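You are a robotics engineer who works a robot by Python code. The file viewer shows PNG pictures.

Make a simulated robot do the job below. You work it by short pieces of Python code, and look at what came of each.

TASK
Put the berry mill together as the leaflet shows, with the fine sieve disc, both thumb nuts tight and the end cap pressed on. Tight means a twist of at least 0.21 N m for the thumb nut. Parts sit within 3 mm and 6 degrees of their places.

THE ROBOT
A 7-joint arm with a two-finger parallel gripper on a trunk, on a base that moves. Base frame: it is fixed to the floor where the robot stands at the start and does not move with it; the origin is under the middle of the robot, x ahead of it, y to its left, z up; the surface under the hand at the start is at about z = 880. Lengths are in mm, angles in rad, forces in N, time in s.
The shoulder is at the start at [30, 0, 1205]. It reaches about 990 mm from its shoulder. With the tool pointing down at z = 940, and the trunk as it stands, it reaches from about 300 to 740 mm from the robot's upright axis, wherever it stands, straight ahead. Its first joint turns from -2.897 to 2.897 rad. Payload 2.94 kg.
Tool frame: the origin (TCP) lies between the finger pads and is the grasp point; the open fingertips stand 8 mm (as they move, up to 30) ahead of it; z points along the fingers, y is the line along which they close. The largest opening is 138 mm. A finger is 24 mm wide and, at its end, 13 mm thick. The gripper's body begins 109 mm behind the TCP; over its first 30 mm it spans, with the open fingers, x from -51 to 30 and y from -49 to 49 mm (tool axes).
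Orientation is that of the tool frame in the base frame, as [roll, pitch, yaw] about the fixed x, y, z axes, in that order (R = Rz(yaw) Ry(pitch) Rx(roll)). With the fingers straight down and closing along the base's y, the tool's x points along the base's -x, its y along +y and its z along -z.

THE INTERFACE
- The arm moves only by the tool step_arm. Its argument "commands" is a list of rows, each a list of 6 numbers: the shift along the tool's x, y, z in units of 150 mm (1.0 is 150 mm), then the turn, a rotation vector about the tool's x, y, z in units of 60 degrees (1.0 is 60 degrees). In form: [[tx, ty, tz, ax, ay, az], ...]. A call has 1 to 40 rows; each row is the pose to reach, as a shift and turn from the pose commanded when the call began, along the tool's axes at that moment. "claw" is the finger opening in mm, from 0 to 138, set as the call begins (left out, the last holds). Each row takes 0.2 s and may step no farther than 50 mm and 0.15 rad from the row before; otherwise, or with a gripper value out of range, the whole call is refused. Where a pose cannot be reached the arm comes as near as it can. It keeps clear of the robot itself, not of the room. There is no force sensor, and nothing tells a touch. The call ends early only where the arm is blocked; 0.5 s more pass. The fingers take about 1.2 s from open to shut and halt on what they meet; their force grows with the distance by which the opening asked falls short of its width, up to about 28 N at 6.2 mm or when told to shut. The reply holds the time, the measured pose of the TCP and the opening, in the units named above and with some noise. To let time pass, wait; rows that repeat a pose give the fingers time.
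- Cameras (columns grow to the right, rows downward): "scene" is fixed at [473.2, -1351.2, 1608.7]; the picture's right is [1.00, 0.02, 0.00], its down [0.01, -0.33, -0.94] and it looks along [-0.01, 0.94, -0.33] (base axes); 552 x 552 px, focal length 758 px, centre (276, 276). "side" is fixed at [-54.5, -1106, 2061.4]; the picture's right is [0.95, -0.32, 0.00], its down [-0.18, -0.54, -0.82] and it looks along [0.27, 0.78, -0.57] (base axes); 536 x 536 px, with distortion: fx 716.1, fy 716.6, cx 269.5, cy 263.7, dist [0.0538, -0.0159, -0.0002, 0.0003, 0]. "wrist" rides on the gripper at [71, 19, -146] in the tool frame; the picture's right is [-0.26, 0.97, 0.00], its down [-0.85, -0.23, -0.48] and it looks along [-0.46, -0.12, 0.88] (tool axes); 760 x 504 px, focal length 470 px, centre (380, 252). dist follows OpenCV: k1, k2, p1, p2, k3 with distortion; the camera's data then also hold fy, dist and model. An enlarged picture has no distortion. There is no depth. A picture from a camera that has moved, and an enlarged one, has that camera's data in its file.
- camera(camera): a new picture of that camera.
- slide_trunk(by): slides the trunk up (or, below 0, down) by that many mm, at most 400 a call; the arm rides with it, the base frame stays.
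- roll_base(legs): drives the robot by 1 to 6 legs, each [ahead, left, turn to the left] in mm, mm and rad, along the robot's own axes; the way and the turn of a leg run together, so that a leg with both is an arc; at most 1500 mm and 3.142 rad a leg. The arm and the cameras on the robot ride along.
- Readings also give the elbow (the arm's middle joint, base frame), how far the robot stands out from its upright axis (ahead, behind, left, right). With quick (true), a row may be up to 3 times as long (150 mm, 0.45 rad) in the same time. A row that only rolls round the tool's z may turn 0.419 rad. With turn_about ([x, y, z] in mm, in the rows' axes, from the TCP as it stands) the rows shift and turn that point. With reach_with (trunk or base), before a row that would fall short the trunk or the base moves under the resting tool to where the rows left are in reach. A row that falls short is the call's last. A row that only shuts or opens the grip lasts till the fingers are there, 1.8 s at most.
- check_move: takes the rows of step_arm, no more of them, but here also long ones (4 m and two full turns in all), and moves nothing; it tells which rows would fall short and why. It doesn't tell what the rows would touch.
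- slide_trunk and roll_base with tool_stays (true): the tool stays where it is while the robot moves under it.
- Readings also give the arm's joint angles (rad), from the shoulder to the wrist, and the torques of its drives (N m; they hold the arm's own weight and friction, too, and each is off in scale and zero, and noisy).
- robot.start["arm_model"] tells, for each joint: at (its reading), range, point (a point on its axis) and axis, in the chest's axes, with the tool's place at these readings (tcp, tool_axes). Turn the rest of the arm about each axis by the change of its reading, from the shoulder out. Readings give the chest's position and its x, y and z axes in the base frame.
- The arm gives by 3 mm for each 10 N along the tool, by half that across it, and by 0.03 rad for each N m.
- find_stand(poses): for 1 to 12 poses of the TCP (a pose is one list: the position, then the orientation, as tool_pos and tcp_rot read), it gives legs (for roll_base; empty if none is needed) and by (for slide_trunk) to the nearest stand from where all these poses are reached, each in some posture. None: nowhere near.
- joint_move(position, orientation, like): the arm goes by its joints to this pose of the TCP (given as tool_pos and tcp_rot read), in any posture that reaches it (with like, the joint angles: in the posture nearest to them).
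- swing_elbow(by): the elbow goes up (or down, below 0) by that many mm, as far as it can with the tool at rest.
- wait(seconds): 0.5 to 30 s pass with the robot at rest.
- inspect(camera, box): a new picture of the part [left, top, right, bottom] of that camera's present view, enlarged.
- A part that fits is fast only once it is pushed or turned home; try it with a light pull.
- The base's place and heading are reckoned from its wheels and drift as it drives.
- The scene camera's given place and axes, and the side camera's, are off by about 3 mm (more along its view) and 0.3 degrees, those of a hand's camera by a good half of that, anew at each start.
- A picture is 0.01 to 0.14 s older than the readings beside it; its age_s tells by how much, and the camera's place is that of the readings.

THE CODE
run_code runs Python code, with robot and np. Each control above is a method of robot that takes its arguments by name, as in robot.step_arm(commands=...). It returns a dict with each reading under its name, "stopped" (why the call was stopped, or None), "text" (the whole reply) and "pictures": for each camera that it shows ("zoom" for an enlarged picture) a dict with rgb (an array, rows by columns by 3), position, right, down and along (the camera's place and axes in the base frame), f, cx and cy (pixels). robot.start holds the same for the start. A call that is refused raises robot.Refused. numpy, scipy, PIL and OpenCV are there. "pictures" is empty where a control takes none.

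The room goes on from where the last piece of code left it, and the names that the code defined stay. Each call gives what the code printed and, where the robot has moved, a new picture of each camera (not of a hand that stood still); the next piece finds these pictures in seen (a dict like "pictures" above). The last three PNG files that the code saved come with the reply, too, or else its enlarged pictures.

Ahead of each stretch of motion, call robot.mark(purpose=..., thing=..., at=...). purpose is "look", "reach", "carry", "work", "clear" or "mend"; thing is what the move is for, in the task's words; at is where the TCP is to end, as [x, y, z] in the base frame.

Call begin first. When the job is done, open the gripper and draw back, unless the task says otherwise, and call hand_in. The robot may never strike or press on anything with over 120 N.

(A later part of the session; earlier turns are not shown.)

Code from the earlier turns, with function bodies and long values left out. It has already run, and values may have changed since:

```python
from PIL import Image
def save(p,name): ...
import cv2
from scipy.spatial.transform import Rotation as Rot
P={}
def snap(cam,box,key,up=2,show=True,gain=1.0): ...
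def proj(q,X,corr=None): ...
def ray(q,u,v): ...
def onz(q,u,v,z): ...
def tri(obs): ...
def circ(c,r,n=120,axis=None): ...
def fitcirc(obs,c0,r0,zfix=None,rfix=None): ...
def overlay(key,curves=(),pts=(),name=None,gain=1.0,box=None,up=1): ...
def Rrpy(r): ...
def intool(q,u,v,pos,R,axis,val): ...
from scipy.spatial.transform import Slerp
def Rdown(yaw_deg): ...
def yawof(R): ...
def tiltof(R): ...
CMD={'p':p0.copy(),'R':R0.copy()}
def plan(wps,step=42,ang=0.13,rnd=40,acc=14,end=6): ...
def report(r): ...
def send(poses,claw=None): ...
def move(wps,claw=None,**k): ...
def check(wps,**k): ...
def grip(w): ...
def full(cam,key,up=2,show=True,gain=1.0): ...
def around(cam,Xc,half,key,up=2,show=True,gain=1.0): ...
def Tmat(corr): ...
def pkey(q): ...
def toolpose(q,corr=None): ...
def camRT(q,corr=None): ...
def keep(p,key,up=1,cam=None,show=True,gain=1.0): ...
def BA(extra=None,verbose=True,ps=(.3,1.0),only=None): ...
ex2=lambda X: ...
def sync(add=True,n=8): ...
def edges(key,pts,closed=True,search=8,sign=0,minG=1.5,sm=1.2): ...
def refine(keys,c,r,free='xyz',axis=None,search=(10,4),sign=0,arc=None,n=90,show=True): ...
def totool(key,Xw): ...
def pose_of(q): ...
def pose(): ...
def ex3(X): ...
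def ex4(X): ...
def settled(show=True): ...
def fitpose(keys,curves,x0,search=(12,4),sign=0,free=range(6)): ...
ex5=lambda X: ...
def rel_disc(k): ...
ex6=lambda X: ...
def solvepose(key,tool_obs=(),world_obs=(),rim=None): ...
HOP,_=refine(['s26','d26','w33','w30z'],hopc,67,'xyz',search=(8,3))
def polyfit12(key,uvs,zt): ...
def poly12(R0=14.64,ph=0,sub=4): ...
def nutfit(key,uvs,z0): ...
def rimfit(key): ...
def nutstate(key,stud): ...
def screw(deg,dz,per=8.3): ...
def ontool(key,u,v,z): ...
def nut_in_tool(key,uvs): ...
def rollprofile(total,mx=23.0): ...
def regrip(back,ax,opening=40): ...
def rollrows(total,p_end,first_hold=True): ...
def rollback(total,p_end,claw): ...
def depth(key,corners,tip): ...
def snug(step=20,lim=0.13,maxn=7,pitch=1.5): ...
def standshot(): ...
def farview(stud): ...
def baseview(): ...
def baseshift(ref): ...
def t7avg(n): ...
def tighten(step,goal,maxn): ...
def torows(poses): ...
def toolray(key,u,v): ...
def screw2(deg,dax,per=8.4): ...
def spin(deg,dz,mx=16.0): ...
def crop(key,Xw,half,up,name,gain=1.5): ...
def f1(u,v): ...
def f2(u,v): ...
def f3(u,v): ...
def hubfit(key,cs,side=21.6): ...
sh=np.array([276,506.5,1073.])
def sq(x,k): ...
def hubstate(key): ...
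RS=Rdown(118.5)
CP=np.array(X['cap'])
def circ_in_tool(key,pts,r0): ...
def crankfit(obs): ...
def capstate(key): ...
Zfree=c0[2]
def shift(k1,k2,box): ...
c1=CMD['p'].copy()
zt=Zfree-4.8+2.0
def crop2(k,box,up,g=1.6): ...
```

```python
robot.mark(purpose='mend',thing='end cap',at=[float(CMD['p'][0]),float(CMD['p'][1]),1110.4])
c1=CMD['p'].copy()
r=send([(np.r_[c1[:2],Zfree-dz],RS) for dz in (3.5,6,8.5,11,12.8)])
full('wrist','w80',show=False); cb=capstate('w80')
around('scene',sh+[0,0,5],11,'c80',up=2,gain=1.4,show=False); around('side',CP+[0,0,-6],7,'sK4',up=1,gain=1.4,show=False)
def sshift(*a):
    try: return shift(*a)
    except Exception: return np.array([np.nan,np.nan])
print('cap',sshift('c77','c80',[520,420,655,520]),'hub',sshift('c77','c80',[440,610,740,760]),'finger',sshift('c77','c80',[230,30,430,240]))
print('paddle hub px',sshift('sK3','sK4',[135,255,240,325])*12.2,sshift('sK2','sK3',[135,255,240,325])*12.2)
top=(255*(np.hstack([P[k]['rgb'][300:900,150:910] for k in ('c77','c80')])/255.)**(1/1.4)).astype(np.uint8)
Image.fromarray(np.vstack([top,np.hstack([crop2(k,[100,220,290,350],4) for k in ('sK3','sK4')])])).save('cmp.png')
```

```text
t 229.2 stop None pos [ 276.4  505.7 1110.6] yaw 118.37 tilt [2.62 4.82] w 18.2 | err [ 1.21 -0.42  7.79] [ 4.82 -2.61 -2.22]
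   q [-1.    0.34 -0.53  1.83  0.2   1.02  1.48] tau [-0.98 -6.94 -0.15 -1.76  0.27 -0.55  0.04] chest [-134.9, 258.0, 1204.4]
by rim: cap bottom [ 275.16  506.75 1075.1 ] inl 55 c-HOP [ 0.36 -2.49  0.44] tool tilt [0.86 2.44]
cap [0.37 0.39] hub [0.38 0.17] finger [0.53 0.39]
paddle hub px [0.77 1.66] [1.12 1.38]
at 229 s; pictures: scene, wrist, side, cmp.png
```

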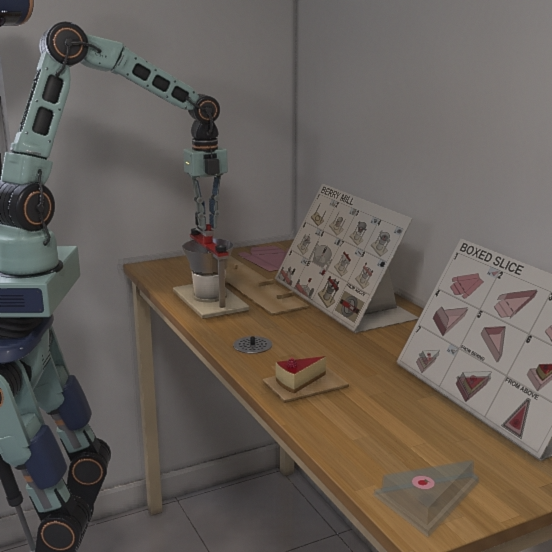

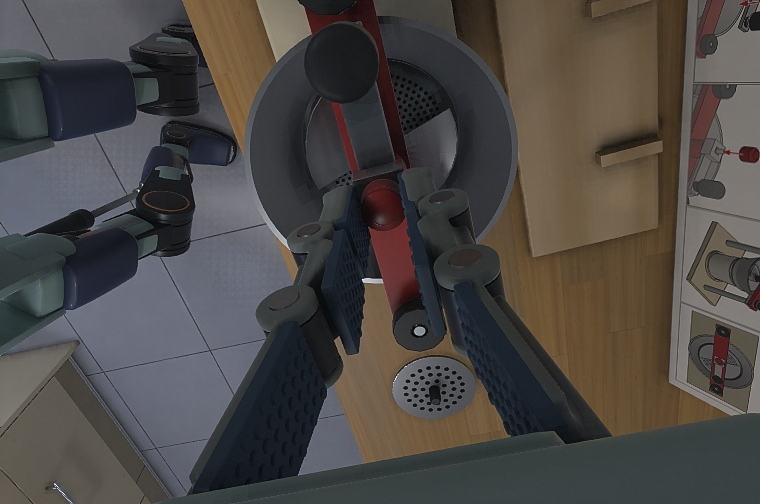

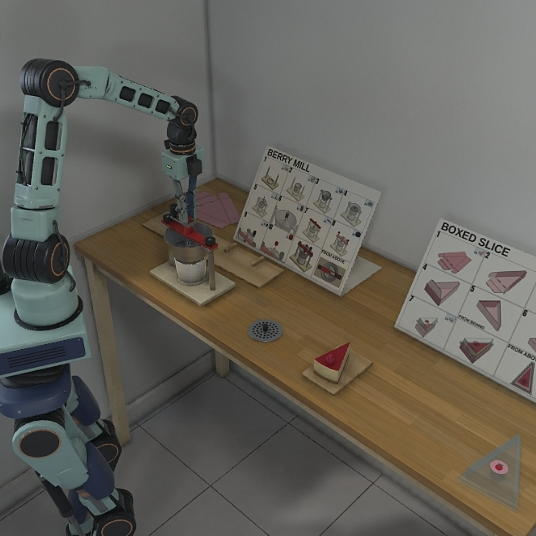

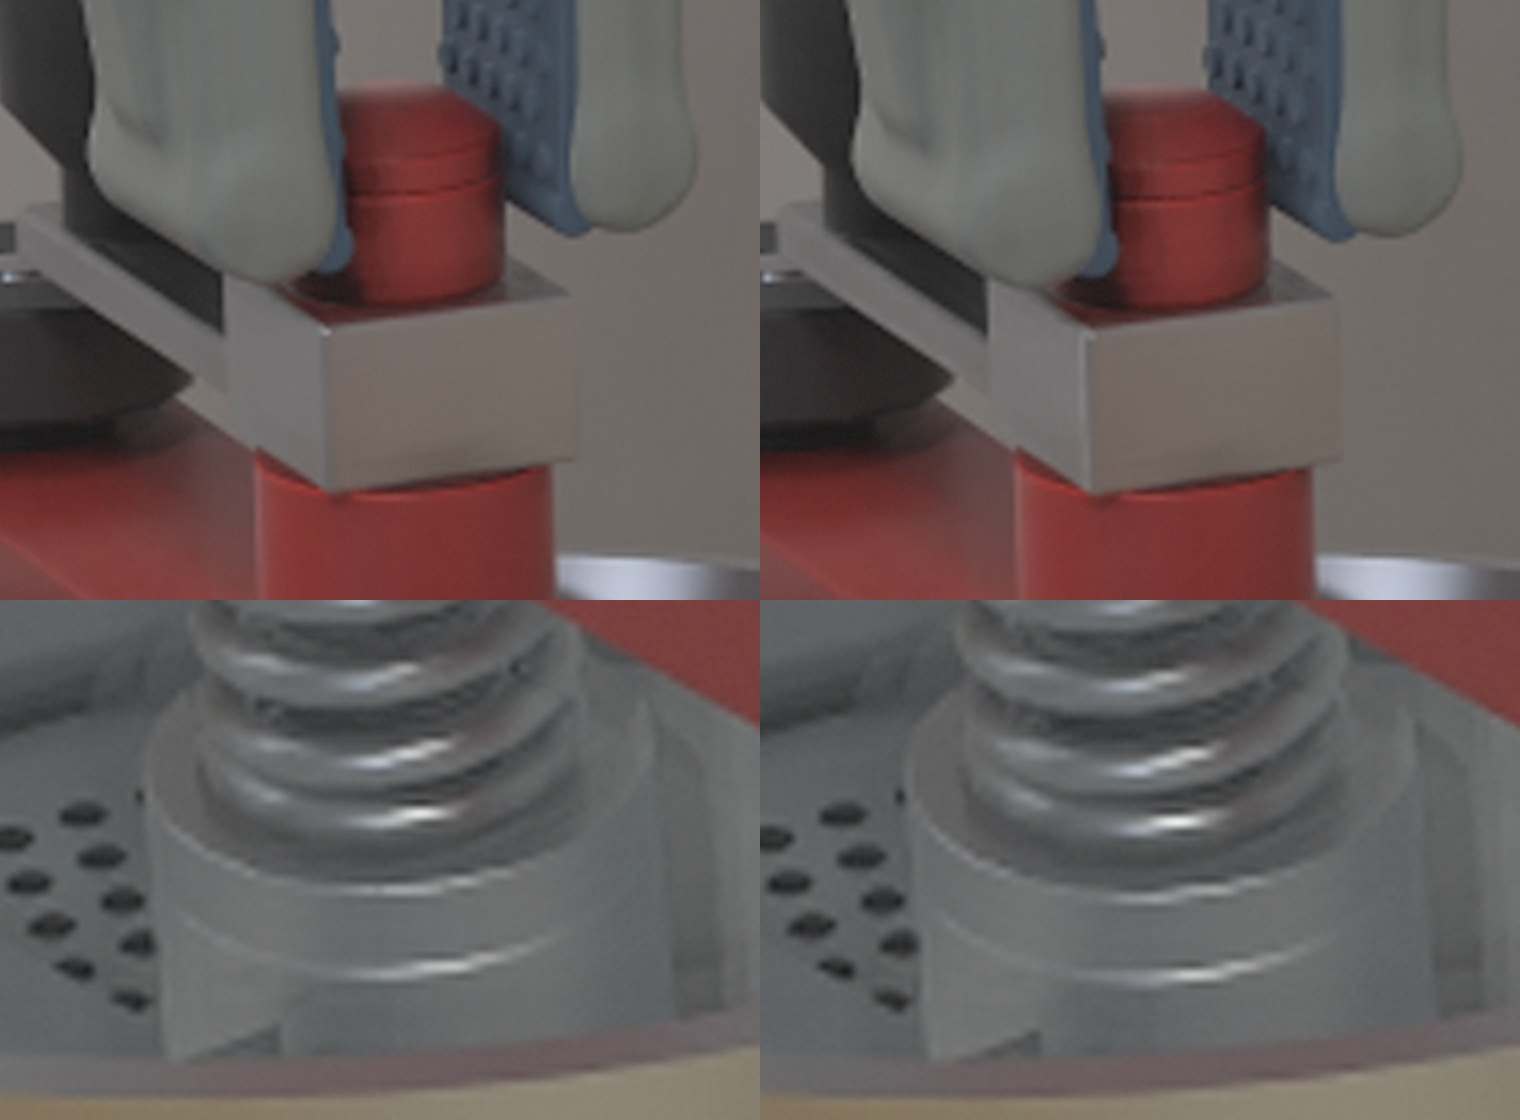

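```python
c1=CMD['p'].copy()
endp=np.array([190.,462.,1205.])
robot.mark(purpose='clear',thing='end cap',at=[float(v) for v in endp])
r=send([(np.r_[c1[:2],Zfree-dz],RS) for dz in (9,6.5)])
p0=CMD['p'].copy()
poses=[(p0,RS)]+plan([((p0[0],p0[1],1185),RS),(endp,RS)],rnd=35,step=32,end=6)
c=robot.check_move(commands=torows(poses))['text']; print(c)
if 'every row' in c:
    send(poses,50)
    around('scene',sh,9,'c90',up=2,gain=1.5); around('side',sh+[-10,18,0],22,'s90',up=2,gain=1.5)
```

```text
t 230.0 stop None pos [ 276.7  507.  1111. ] yaw 118.43 tilt [-0.92 -1.64] w 18.2 | err [1.51 0.88 1.89] [-1.64  0.92 -1.22]
   q [-1.01  0.34 -0.53  1.83  0.2   1.03  1.48] tau [  0.13 -14.17  -2.32  -8.09   0.11  -0.22  -0.08] chest [-134.0, 258.3, 1204.3]
every row is in reach
t 232.6 stop None pos [ 190.5  464.1 1204.5] yaw 118.43 tilt [3.16 1.71] w 50.0 | err [ 0.5  2.1 -0.5] [ 1.71 -3.16 -1.22]
   q [-1.15 -0.05 -0.53  1.97 -0.03  1.22  1.71] tau [  0.34  -7.31  -0.04 -10.74   0.12  -0.04  -0.05] chest [-133.8, 258.4, 1203.8]
at 233 s; pictures: scene, wrist, side, c90.png, s90.png
```

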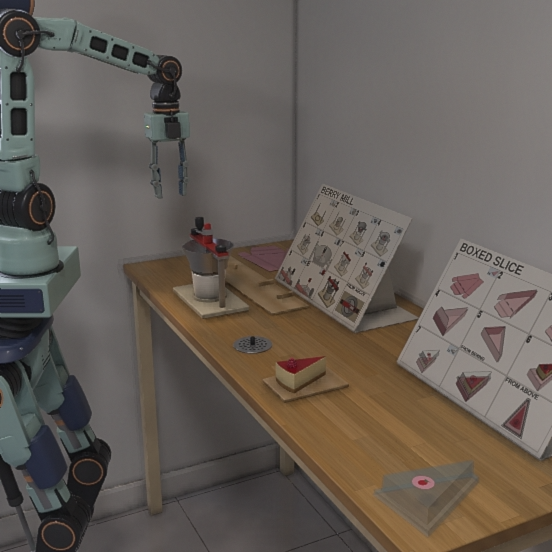

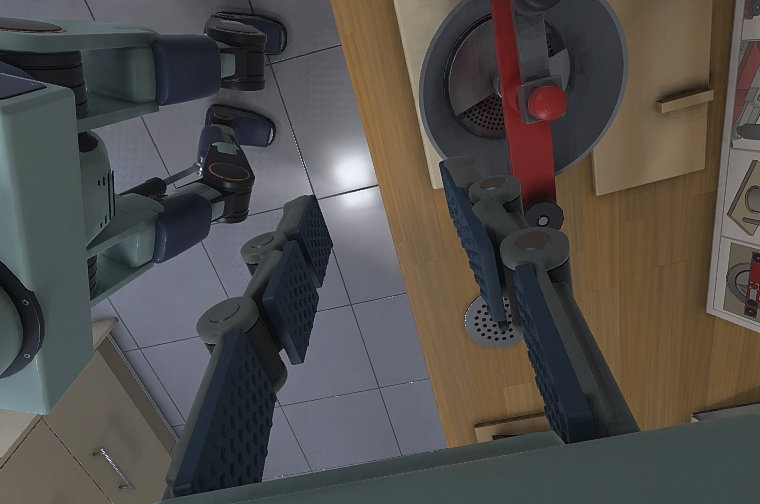

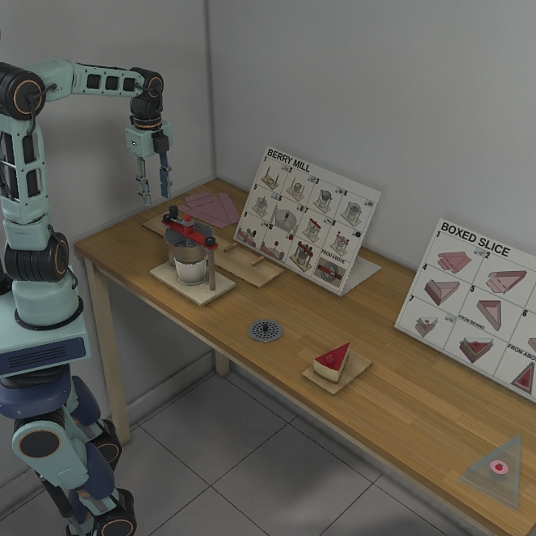

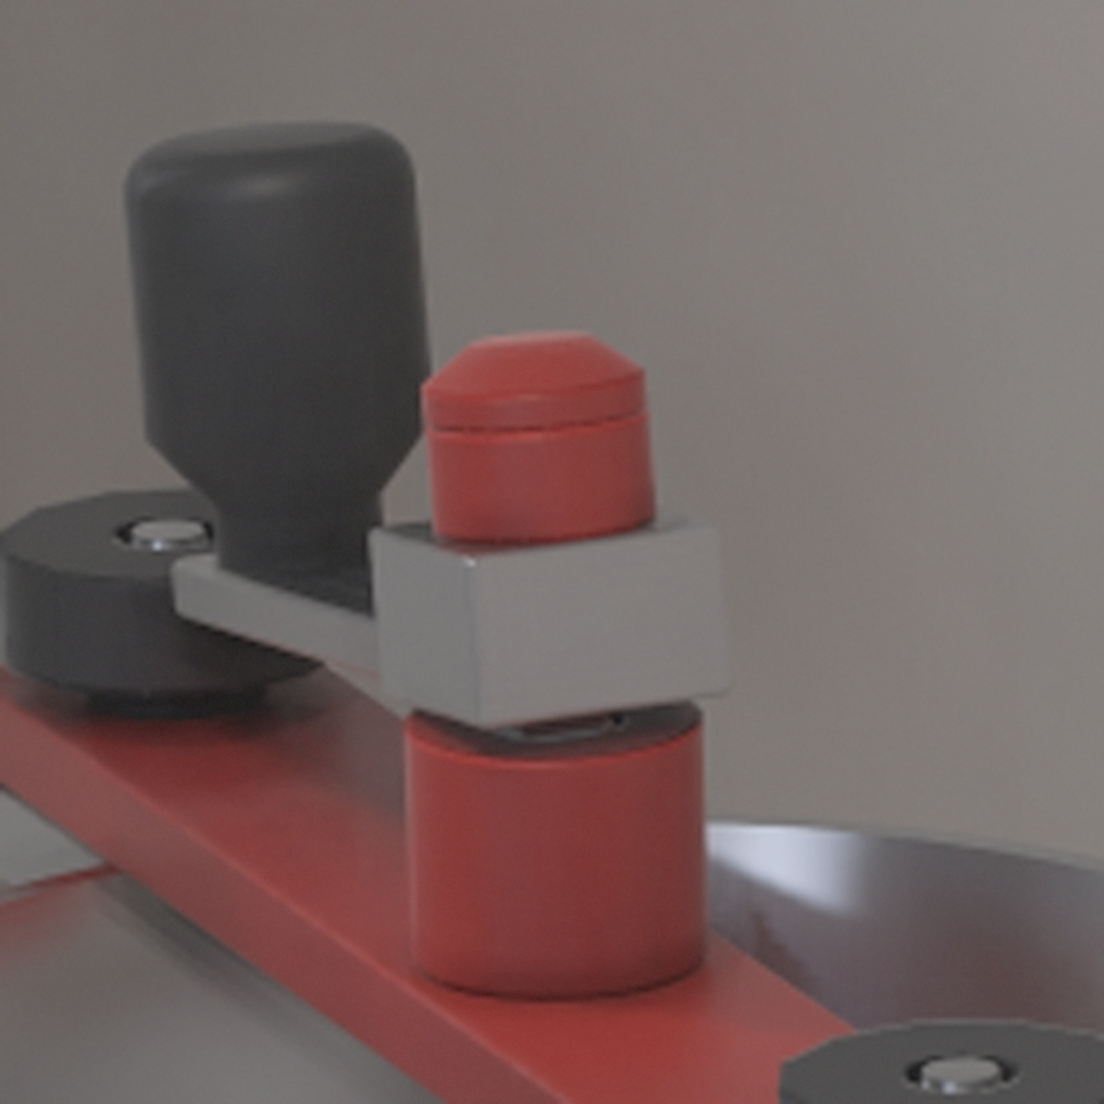

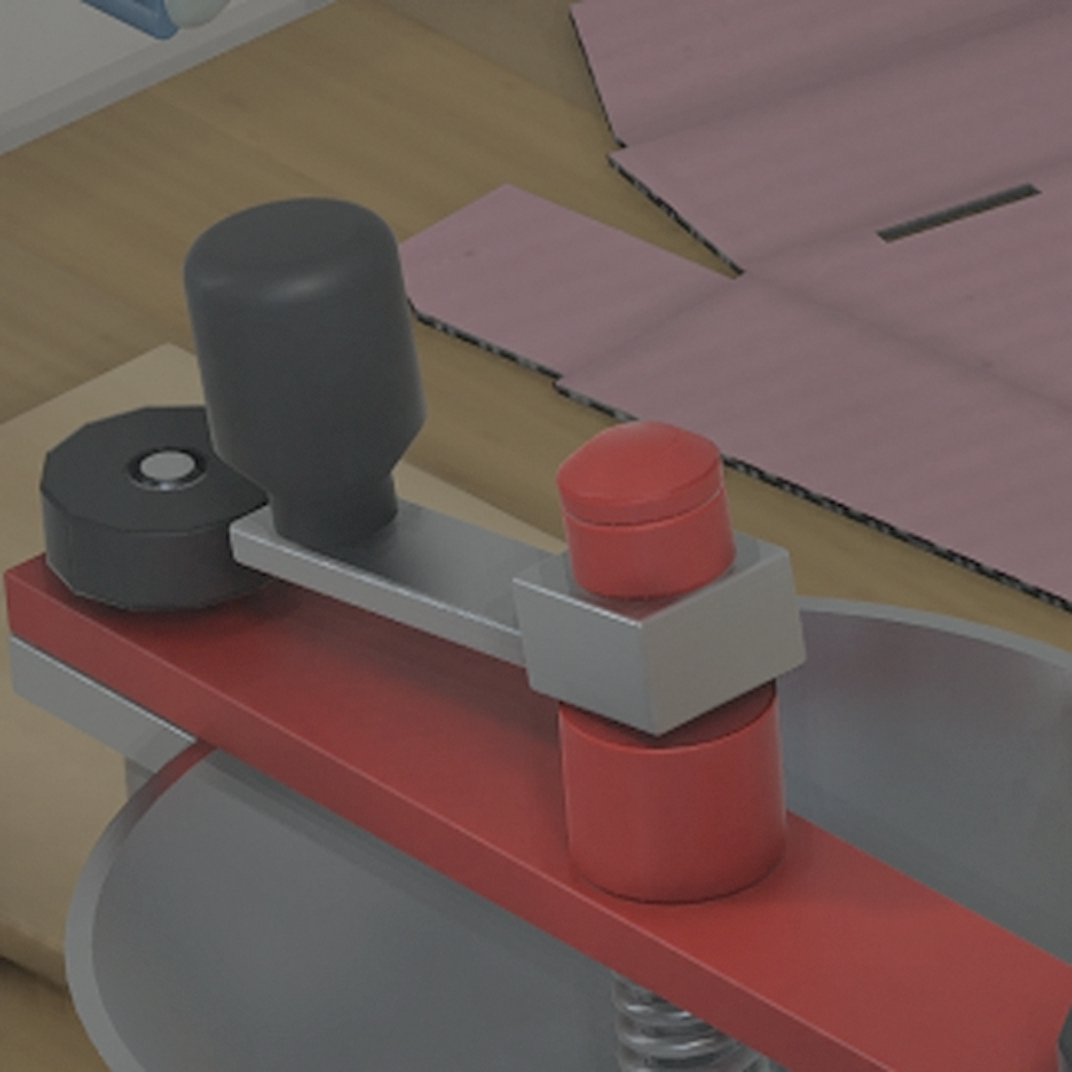

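```python
around('side',sh,9,'s91',up=2,gain=1.5,show=False); full('wrist','w91',show=False); around('wrist',sh+[0,0,8],45,'w91z',up=1,gain=1.3,show=False)
xc=crankfit([('c90','lt',369,530),('c90','ft',469,560),('c90','rt',721,524),('c90','lb',380,692),('c90','fb',479,725),('c90','rb',730,692),('c90','et',172,562),('c90','eb',175,612),
 ('s90','lt',512,578),('s90','ft',641,624),('s90','rt',788,549),('s90','lb',528,687),('s90','fb',657,736),('s90','rb',806,660),('s90','et',230,528),('s90','eb',234,562)])
xp=crankfit([('c76','ft',477,630),('c76','rt',721,593),('c76','fb',482,795),('c76','rb',728,757),('c76','et',166,510),('c76','eb',168,560),('s76','ft',521,653),('s76','rt',712,555),('s76','fb',531,790),('s76','rb',723,692),('s76','lb',362,697)])
Rc_=Rot.from_euler('ZYX',xc[3:6],degrees=True).as_matrix(); u_=Rc_[:,2]
def ring(c,R,r,n=60):
    a=np.linspace(0,2*np.pi,n,endpoint=False); return c+r*(np.cos(a)[:,None]*R[:,0]+np.sin(a)[:,None]*R[:,1])
cb0=xc[:3]
c,n=rimfit('w91'); print(n,c-HOP)
overlay('c90',curves=[ring(cb0,Rc_,9),ring(cb0+u_*11.3,Rc_,9)],gain=1.5,box=[350,280,750,620],up=2,name='o1')
overlay('s91',curves=[ring(cb0,Rc_,9),ring(cb0+u_*11.3,Rc_,9)],gain=1.5,box=[330,280,730,620],up=2,name='o2')
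overlay('w91z',curves=[ring(cb0+c-HOP,Rc_,9),ring(cb0+c-HOP+u_*11.3,Rc_,9)],gain=1.5,up=1,name='o3')
```

```text
hub top [ 274.55  507.44 1076.15] yaw,pitch(knob down +),roll [117.38   8.09   0.44] rms px 2.0
hub top [ 274.9   507.33 1074.41] yaw,pitch(knob down +),roll [117.35   0.49  -0.37] rms px 2.1
51 [ 0.8  -1.52 -0.02]
at 233 s; pictures: o1.png, o2.png, o3.png
```

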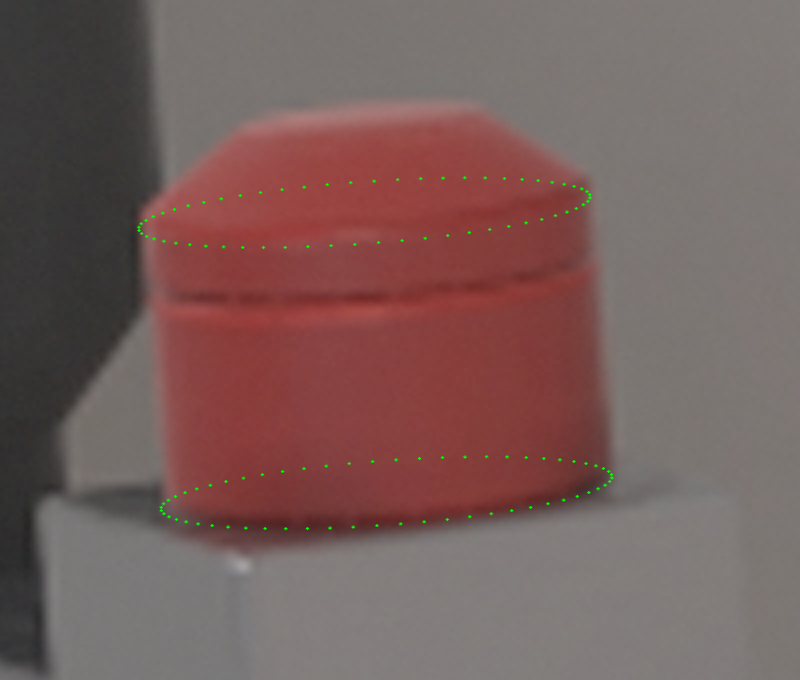

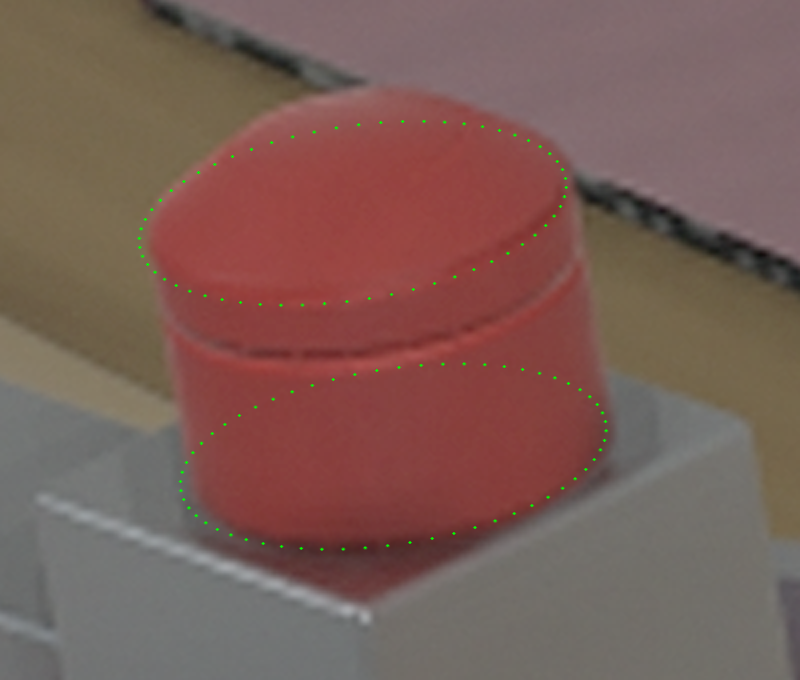

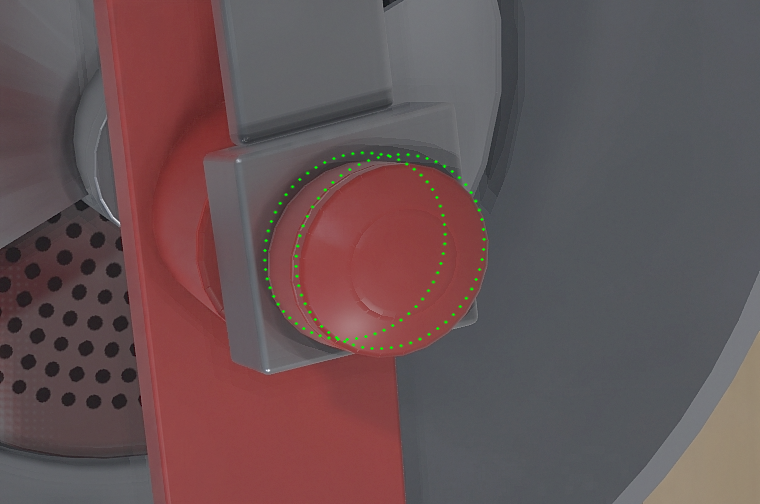

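```python
RT=Rot.from_euler('ZYX',[118.0,8.1,0.0],degrees=True).as_matrix()@np.diag([1.,-1,-1]); uT=-RT[:,2]
cb0=np.array([274.9,506.9,1076.4]); gT=cb0+uT*34.8; hovT=gT+uT*22
wps=[(gT+uT*62,RT),(hovT,RT,14)]
poses=plan(wps,rnd=35,step=32,end=4); print(np.array([np.r_[p,yawof(R)] for p,R in poses]).round(0))
c=robot.check_move(commands=torows(poses))['text']; print(c)
if 'every row' in c:
    robot.mark(purpose='mend',thing='end cap',at=[float(v) for v in gT])
    send(poses,34); settled(); full('wrist','w92',show=False); snap('wrist',[330,145,440,255],'w92z')
    around('scene',sh+[0,0,18],11,'c92',up=2,gain=1.4)
    c,n=rimfit('w92'); p,R=toolpose(P['w92']); print('cap bottom in tool by rim',(cb0+(c-HOP)-p)@R,n)
```

```text
[[ 199.  469. 1201.  118.]
 [ 217.  482. 1194.  118.]
 [ 239.  498. 1185.  118.]
 [ 258.  511. 1176.  118.]
 [ 267.  516. 1165.  118.]
 [ 270.  517. 1153.  118.]
 [ 271.  515. 1141.  118.]
 [ 271.  514. 1133.  118.]]
every row is in reach
t 234.6 stop None pos [ 272.4  514.8 1131.8] yaw 117.80 tilt [  66.4  -127.22] w 33.9 | err [ 1.26  0.83 -0.83] [-2.6  -0.71 -3.57]
   q [-1.12  0.34 -0.55  1.78  0.04  1.09  1.67] tau [ -0.2  -15.16  -3.32  -9.15  -0.15  -0.14  -0.01] chest [-134.6, 259.7, 1204.3]
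   settled [ 272.4   514.17 1131.3 ] yaw 117.82 tilt [  66.89 -126.47] err [ 1.26  0.2  -1.34] [-1.87 -1.15 -3.16]
cap bottom in tool by rim [-1.68 -0.16 55.18] 60
at 235 s; pictures: scene, wrist, side, w92z.png, c92.png
```

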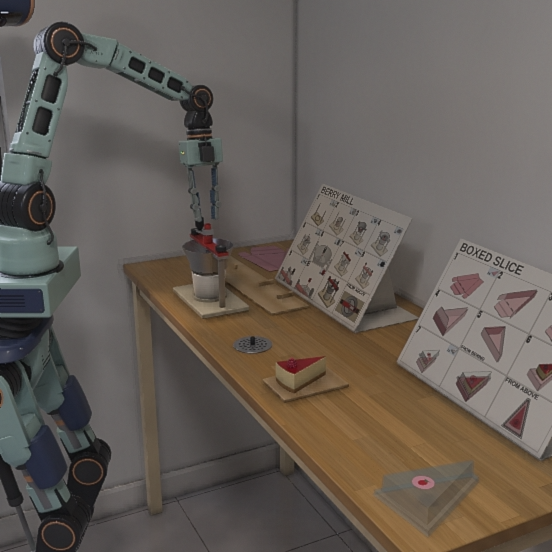

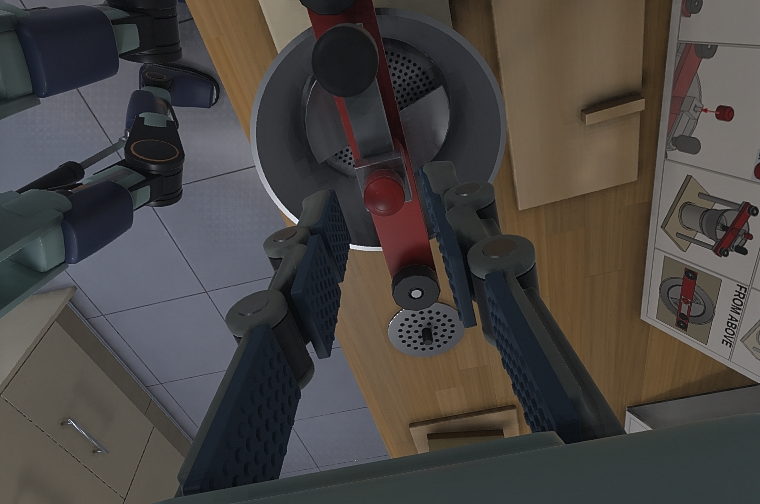

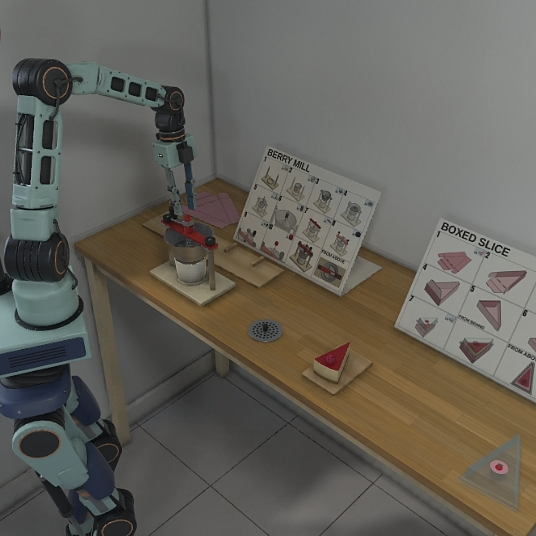

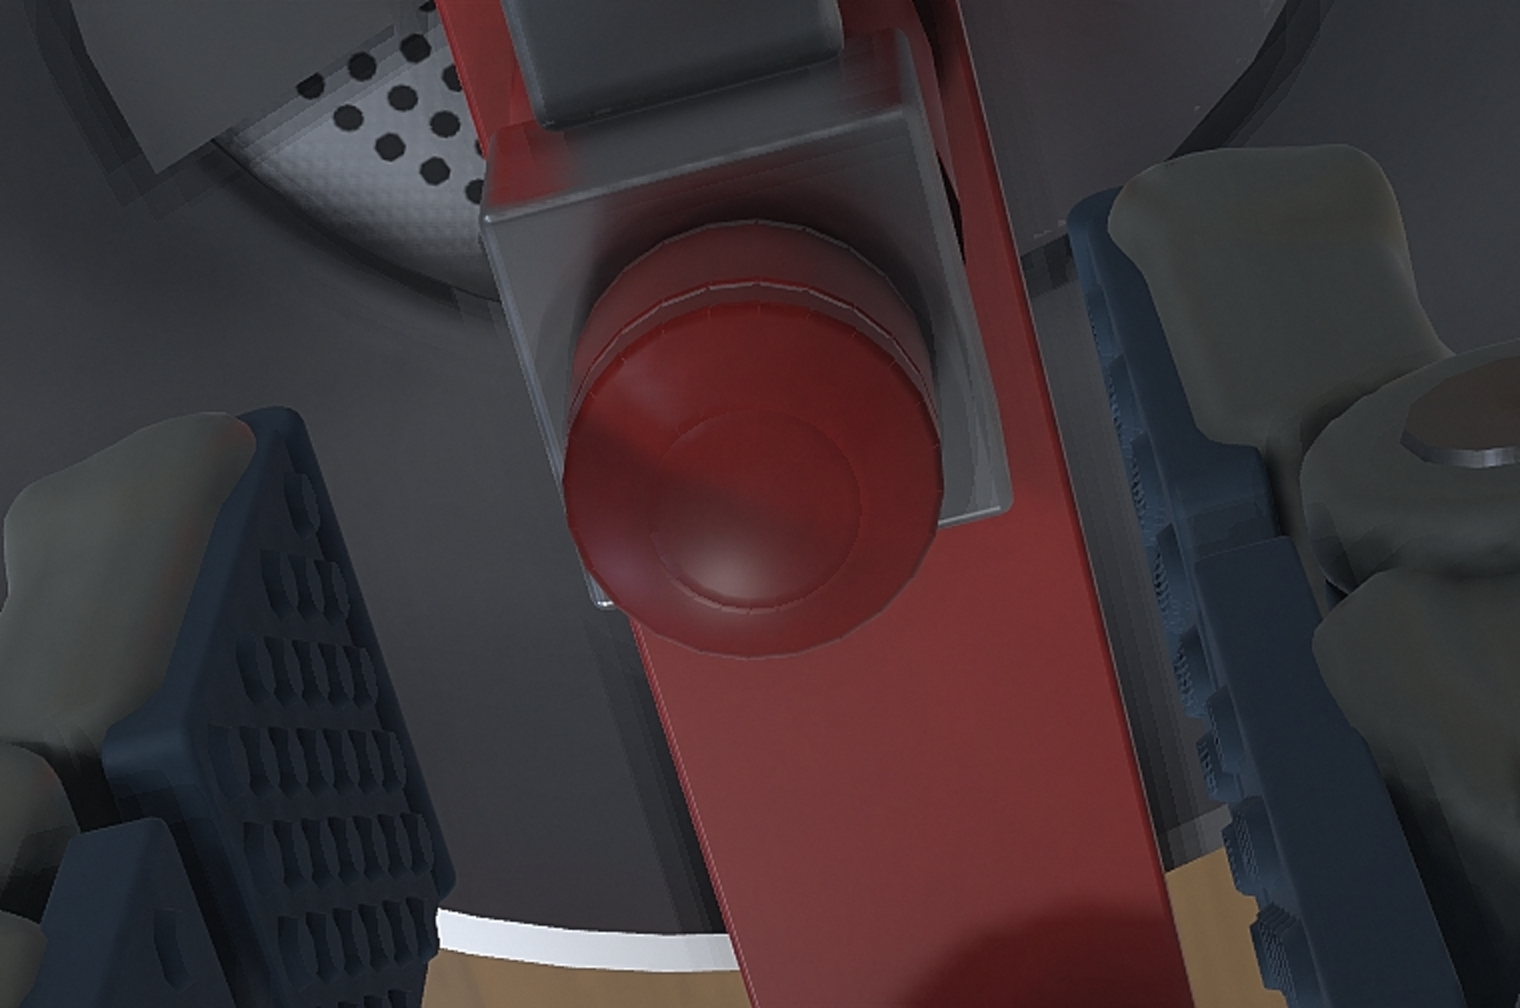

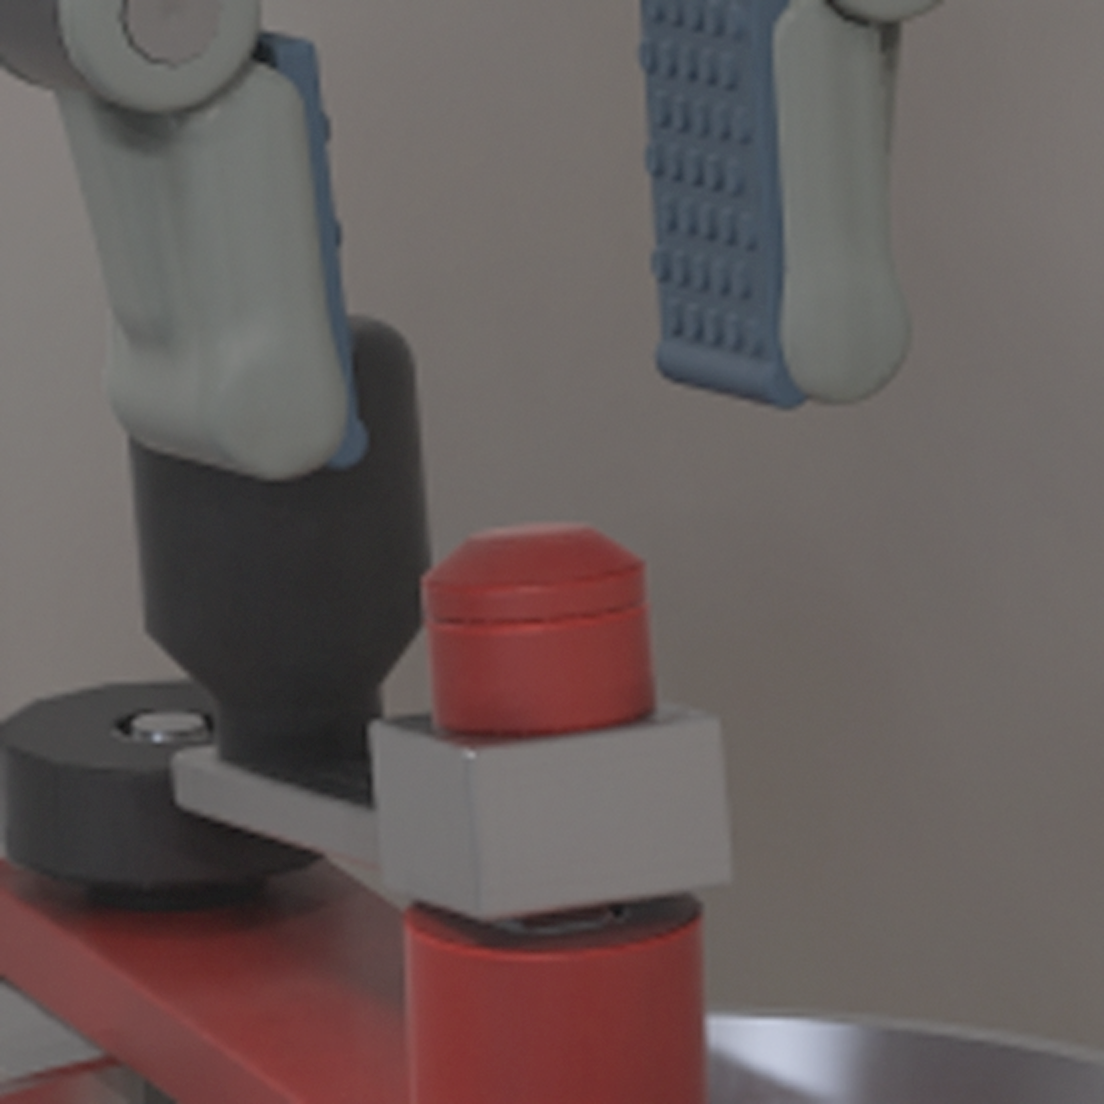

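```python
move([(CMD['p']+RT@np.array([-0.9,-0.1,20.4]),RT)],step=12,end=4)
grip(0); full('wrist','w93',show=False); snap('wrist',[330,170,440,280],'w93z')
c,n=rimfit('w93'); p,R=toolpose(P['w93']); cbt=(cb0+(c-HOP)-p)@R; print('cap bottom in tool by rim',cbt,n)
around('scene',sh+[0,0,5],11,'c93',up=2,gain=1.4,show=False)
piv=CMD['p']+RT@cbt; RS=Rdown(118.0); sl=Slerp([0,1],Rot.from_matrix([RT,RS])); poses=[]
for f in (.3,.7,1):
    Rk=sl(f).as_matrix(); poses.append((piv+np.array([0.2*f,-0.4*f,2.0*f])-Rk@cbt,Rk))
r=send(poses)
full('wrist','w94',show=False); snap('wrist',[330,170,440,280],'w94z')
cap_t=cbt-[0,0,11.3]; cb=capstate('w94')
around('scene',sh+[0,0,5],11,'c94',up=2,gain=1.4)
```

```text
t 235.3 stop None pos [ 274.8  513.  1110.6] yaw 117.91 tilt [  66.19 -126.21] w 33.9 | err [ 1.98  2.41 -1.96] [-1.71 -0.25 -1.57]
   q [-1.11  0.36 -0.54  1.8   0.05  1.04  1.66] tau [ -0.04 -15.1   -2.51  -9.15  -0.19  -0.2    0.03] chest [-134.7, 259.7, 1204.3]
t 236.1 stop None pos [ 274.7  513.1 1110.6] yaw 117.91 tilt [  66.19 -126.21] w 17.6 | err [ 1.88  2.51 -1.96] [-1.71 -0.25 -1.57]
   q [-1.11  0.36 -0.54  1.8   0.05  1.04  1.66] tau [  0.37 -14.69  -2.96  -9.68  -0.21  -0.25   0.03] chest [-134.7, 259.7, 1204.3]
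cap bottom in tool by rim [-1.48 -1.06 35.29] 57
t 237.0 stop None pos [ 277.1  506.6 1115.4] yaw 117.86 tilt [-2.76 -0.33] w 17.6 | err [1.75 0.78 0.28] [-0.33  2.76 -2.49]
   q [-0.99  0.33 -0.52  1.81  0.18  1.04  1.5 ] tau [  0.7  -14.06  -2.78  -9.61   0.    -0.18  -0.08] chest [-134.5, 259.6, 1204.3]
by rim: cap bottom [ 275.77  505.28 1079.84] inl 59 c-HOP [ 0.11 -1.57  0.05] tool tilt [-3.62 -1.97]
at 237 s; pictures: scene, wrist, side, w93z.png, w94z.png, c94.png
```

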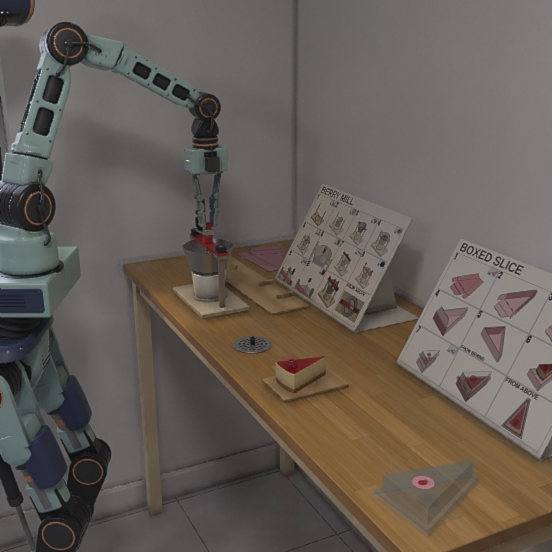

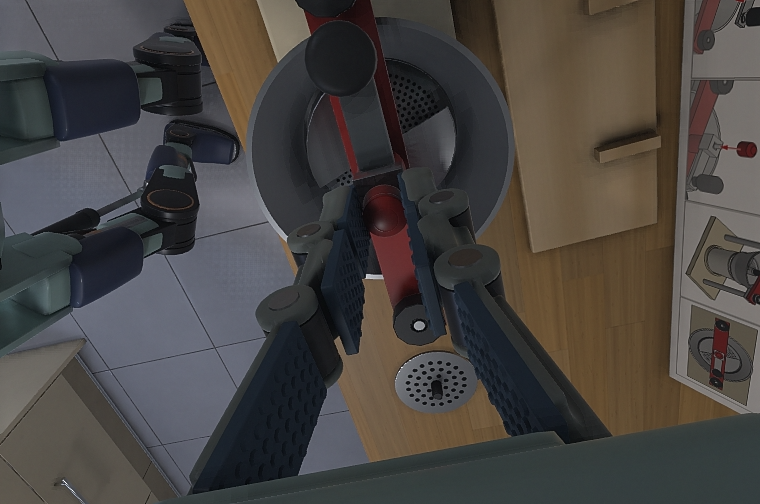

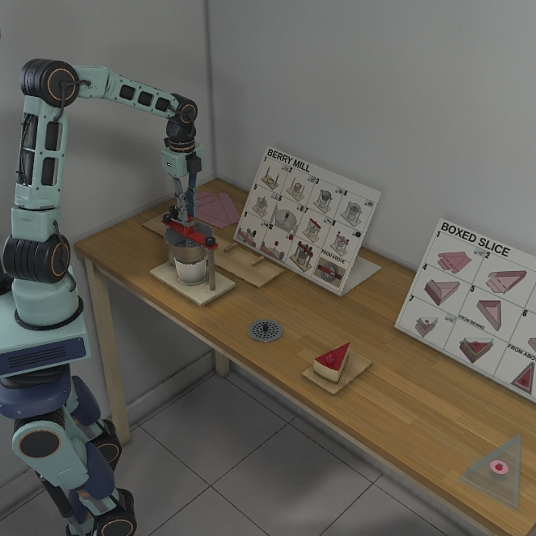

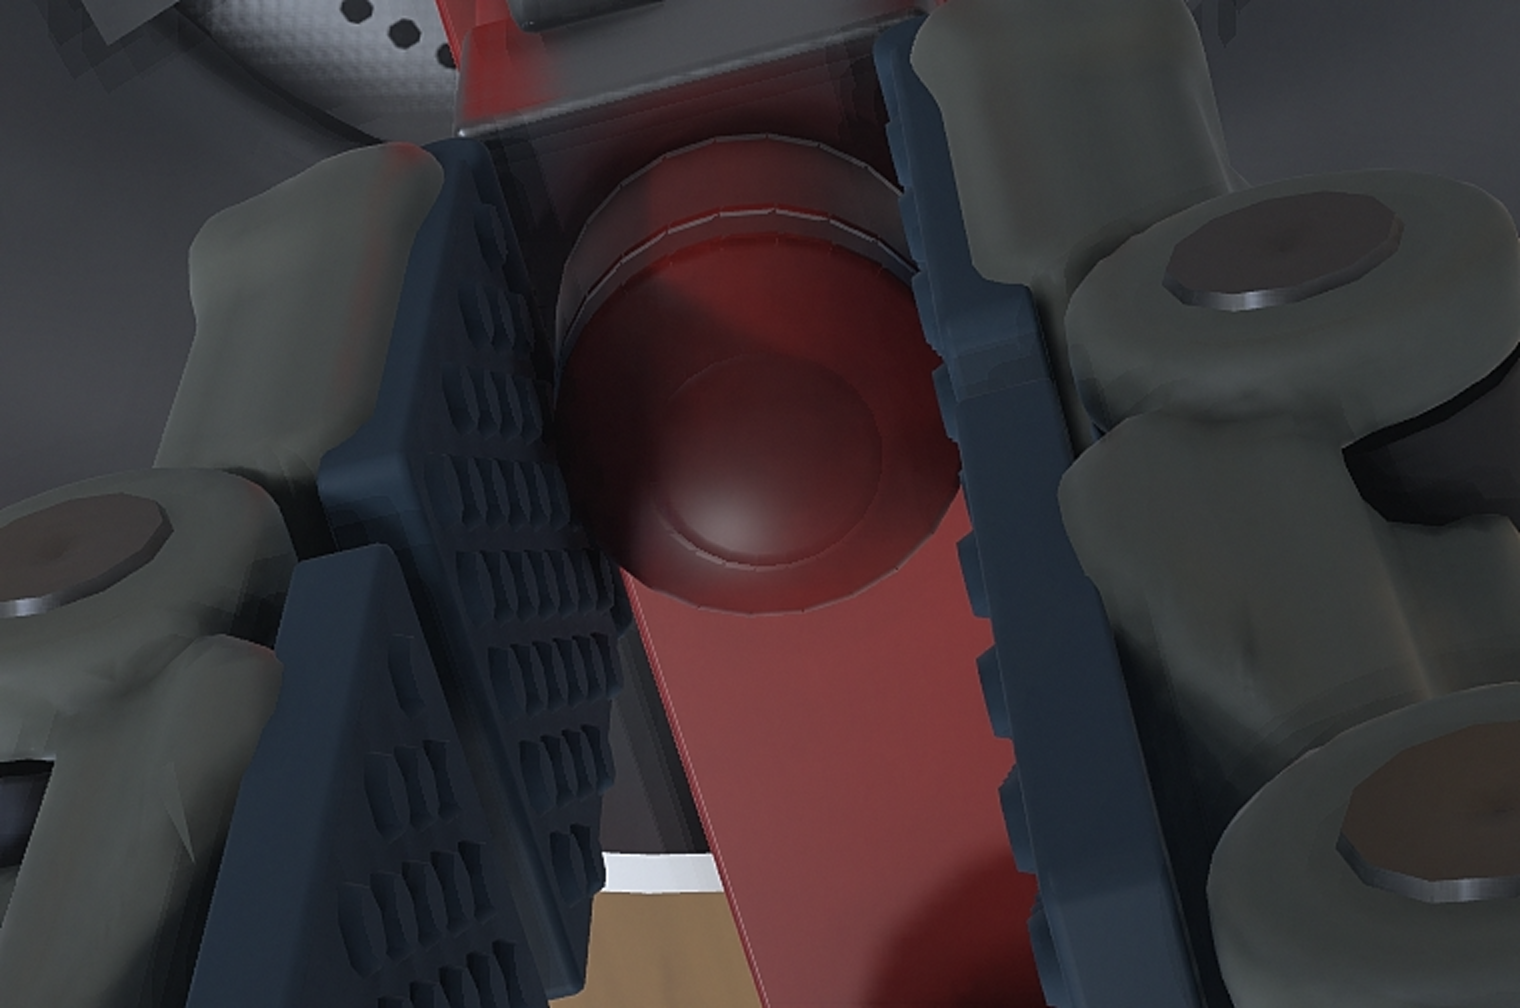

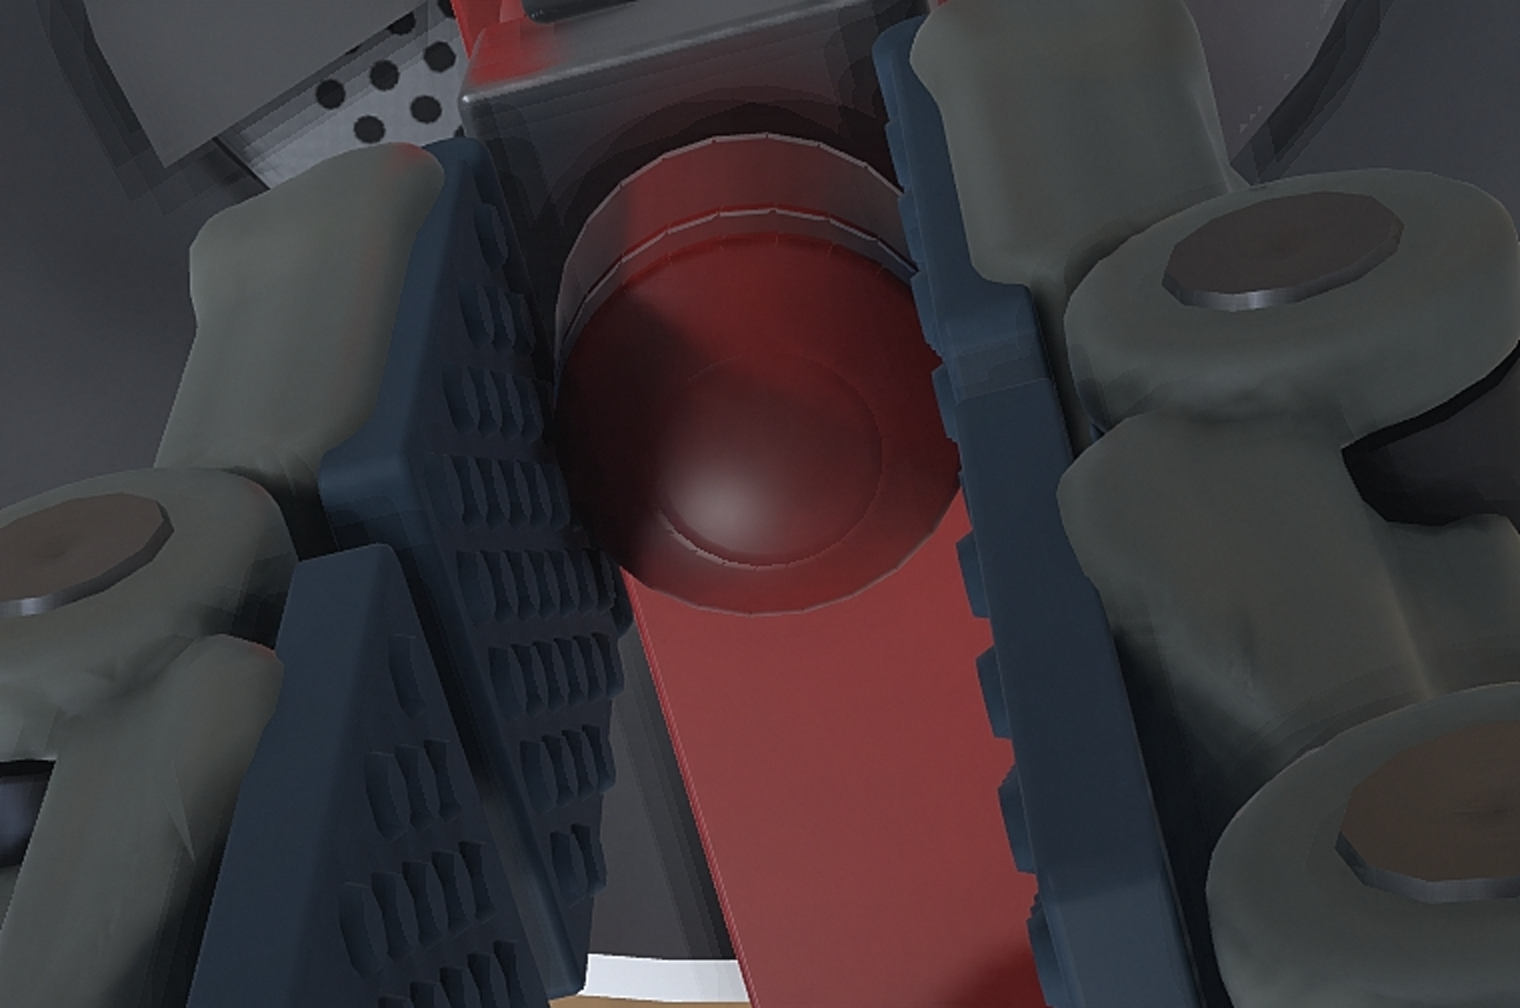

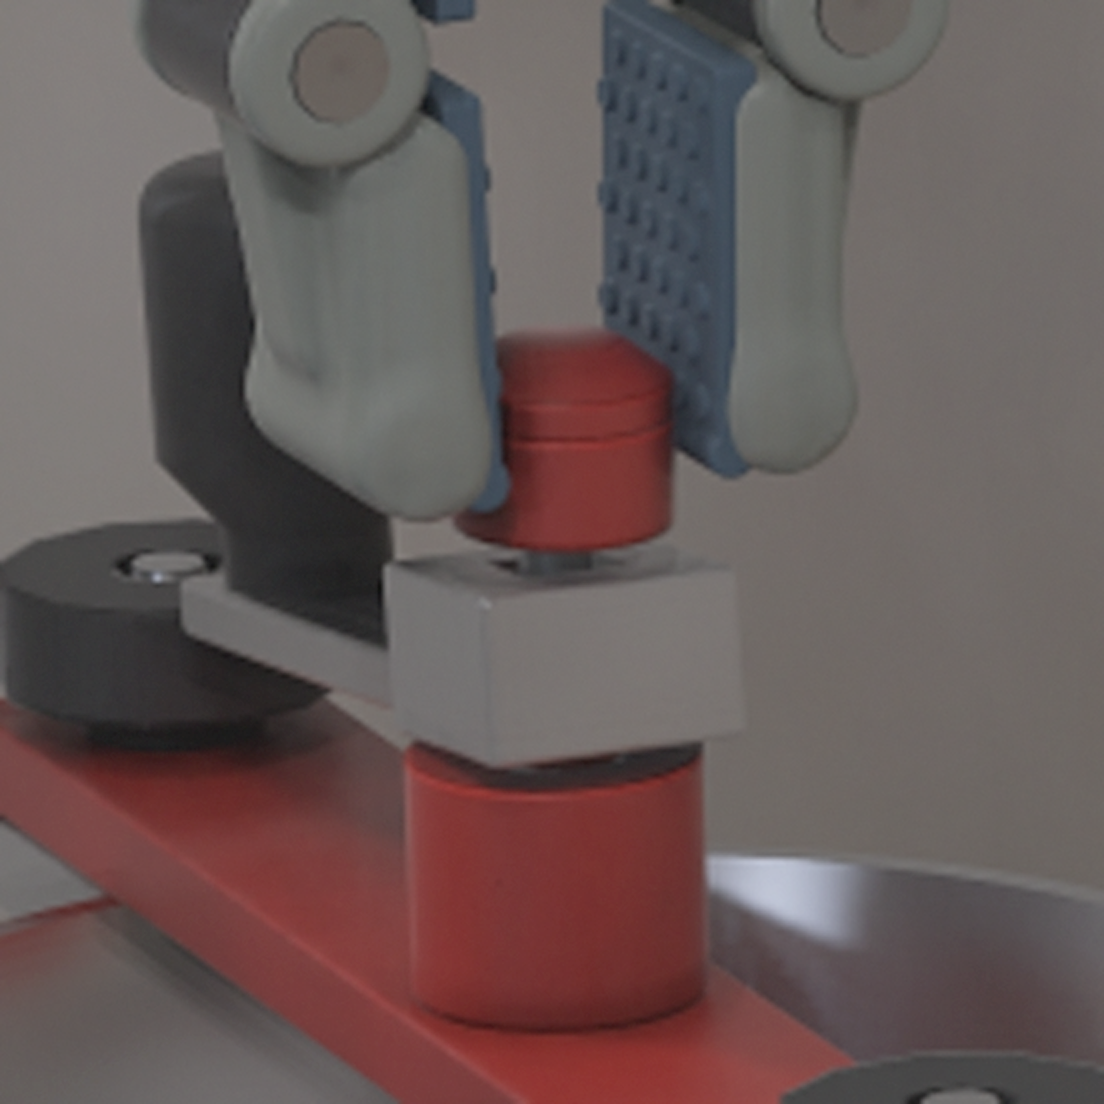

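```python
c0=CMD['p'].copy()
r=send([(c0+np.array([-0.6*f,1.0*f,15*g]),RS) for f,g in ((0,.3),(.4,.7),(1,1))])
pc=[(776,234),(722,236),(668,250),(621,278),(585,318),(832,243),(880,268),(622,570),(698,606),(752,616),(803,612),(855,594),(900,566),(938,527)]
full('wrist','w95',show=False); snap('wrist',[330,170,440,280],'w95z')
ct=circ_in_tool('w95z',pc,9.1); print(ct)
cap_t=np.array([ct[0][0]-0.2+0.25,ct[0][1],ct[0][2]+0.55]); cb=capstate('w95')
around('scene',sh+[0,0,12],11,'c95',up=2,gain=1.4); around('side',sh+[0,0,12],11,'s95',up=2,gain=1.4)
```

```text
t 238.0 stop None pos [ 275.   508.4 1129.7] yaw 117.91 tilt [-0.  -3.4] w 17.6 | err [ 0.25  1.58 -0.42] [-3.4   0.   -1.49]
   q [-1.    0.31 -0.52  1.8   0.17  1.08  1.52] tau [  0.34 -14.8   -2.65  -9.13   0.06  -0.2   -0.12] chest [-134.7, 259.7, 1204.3]
(array([-2.62, -0.3 , 25.11]), np.float64(0.0515530874170488))
by rim: cap bottom [ 274.87  505.54 1092.43] inl 54 c-HOP [ 0.74 -0.48 -0.11] tool tilt [ 0.95 -4.73]
at 238 s; pictures: scene, wrist, side, w95z.png, c95.png, s95.png
```

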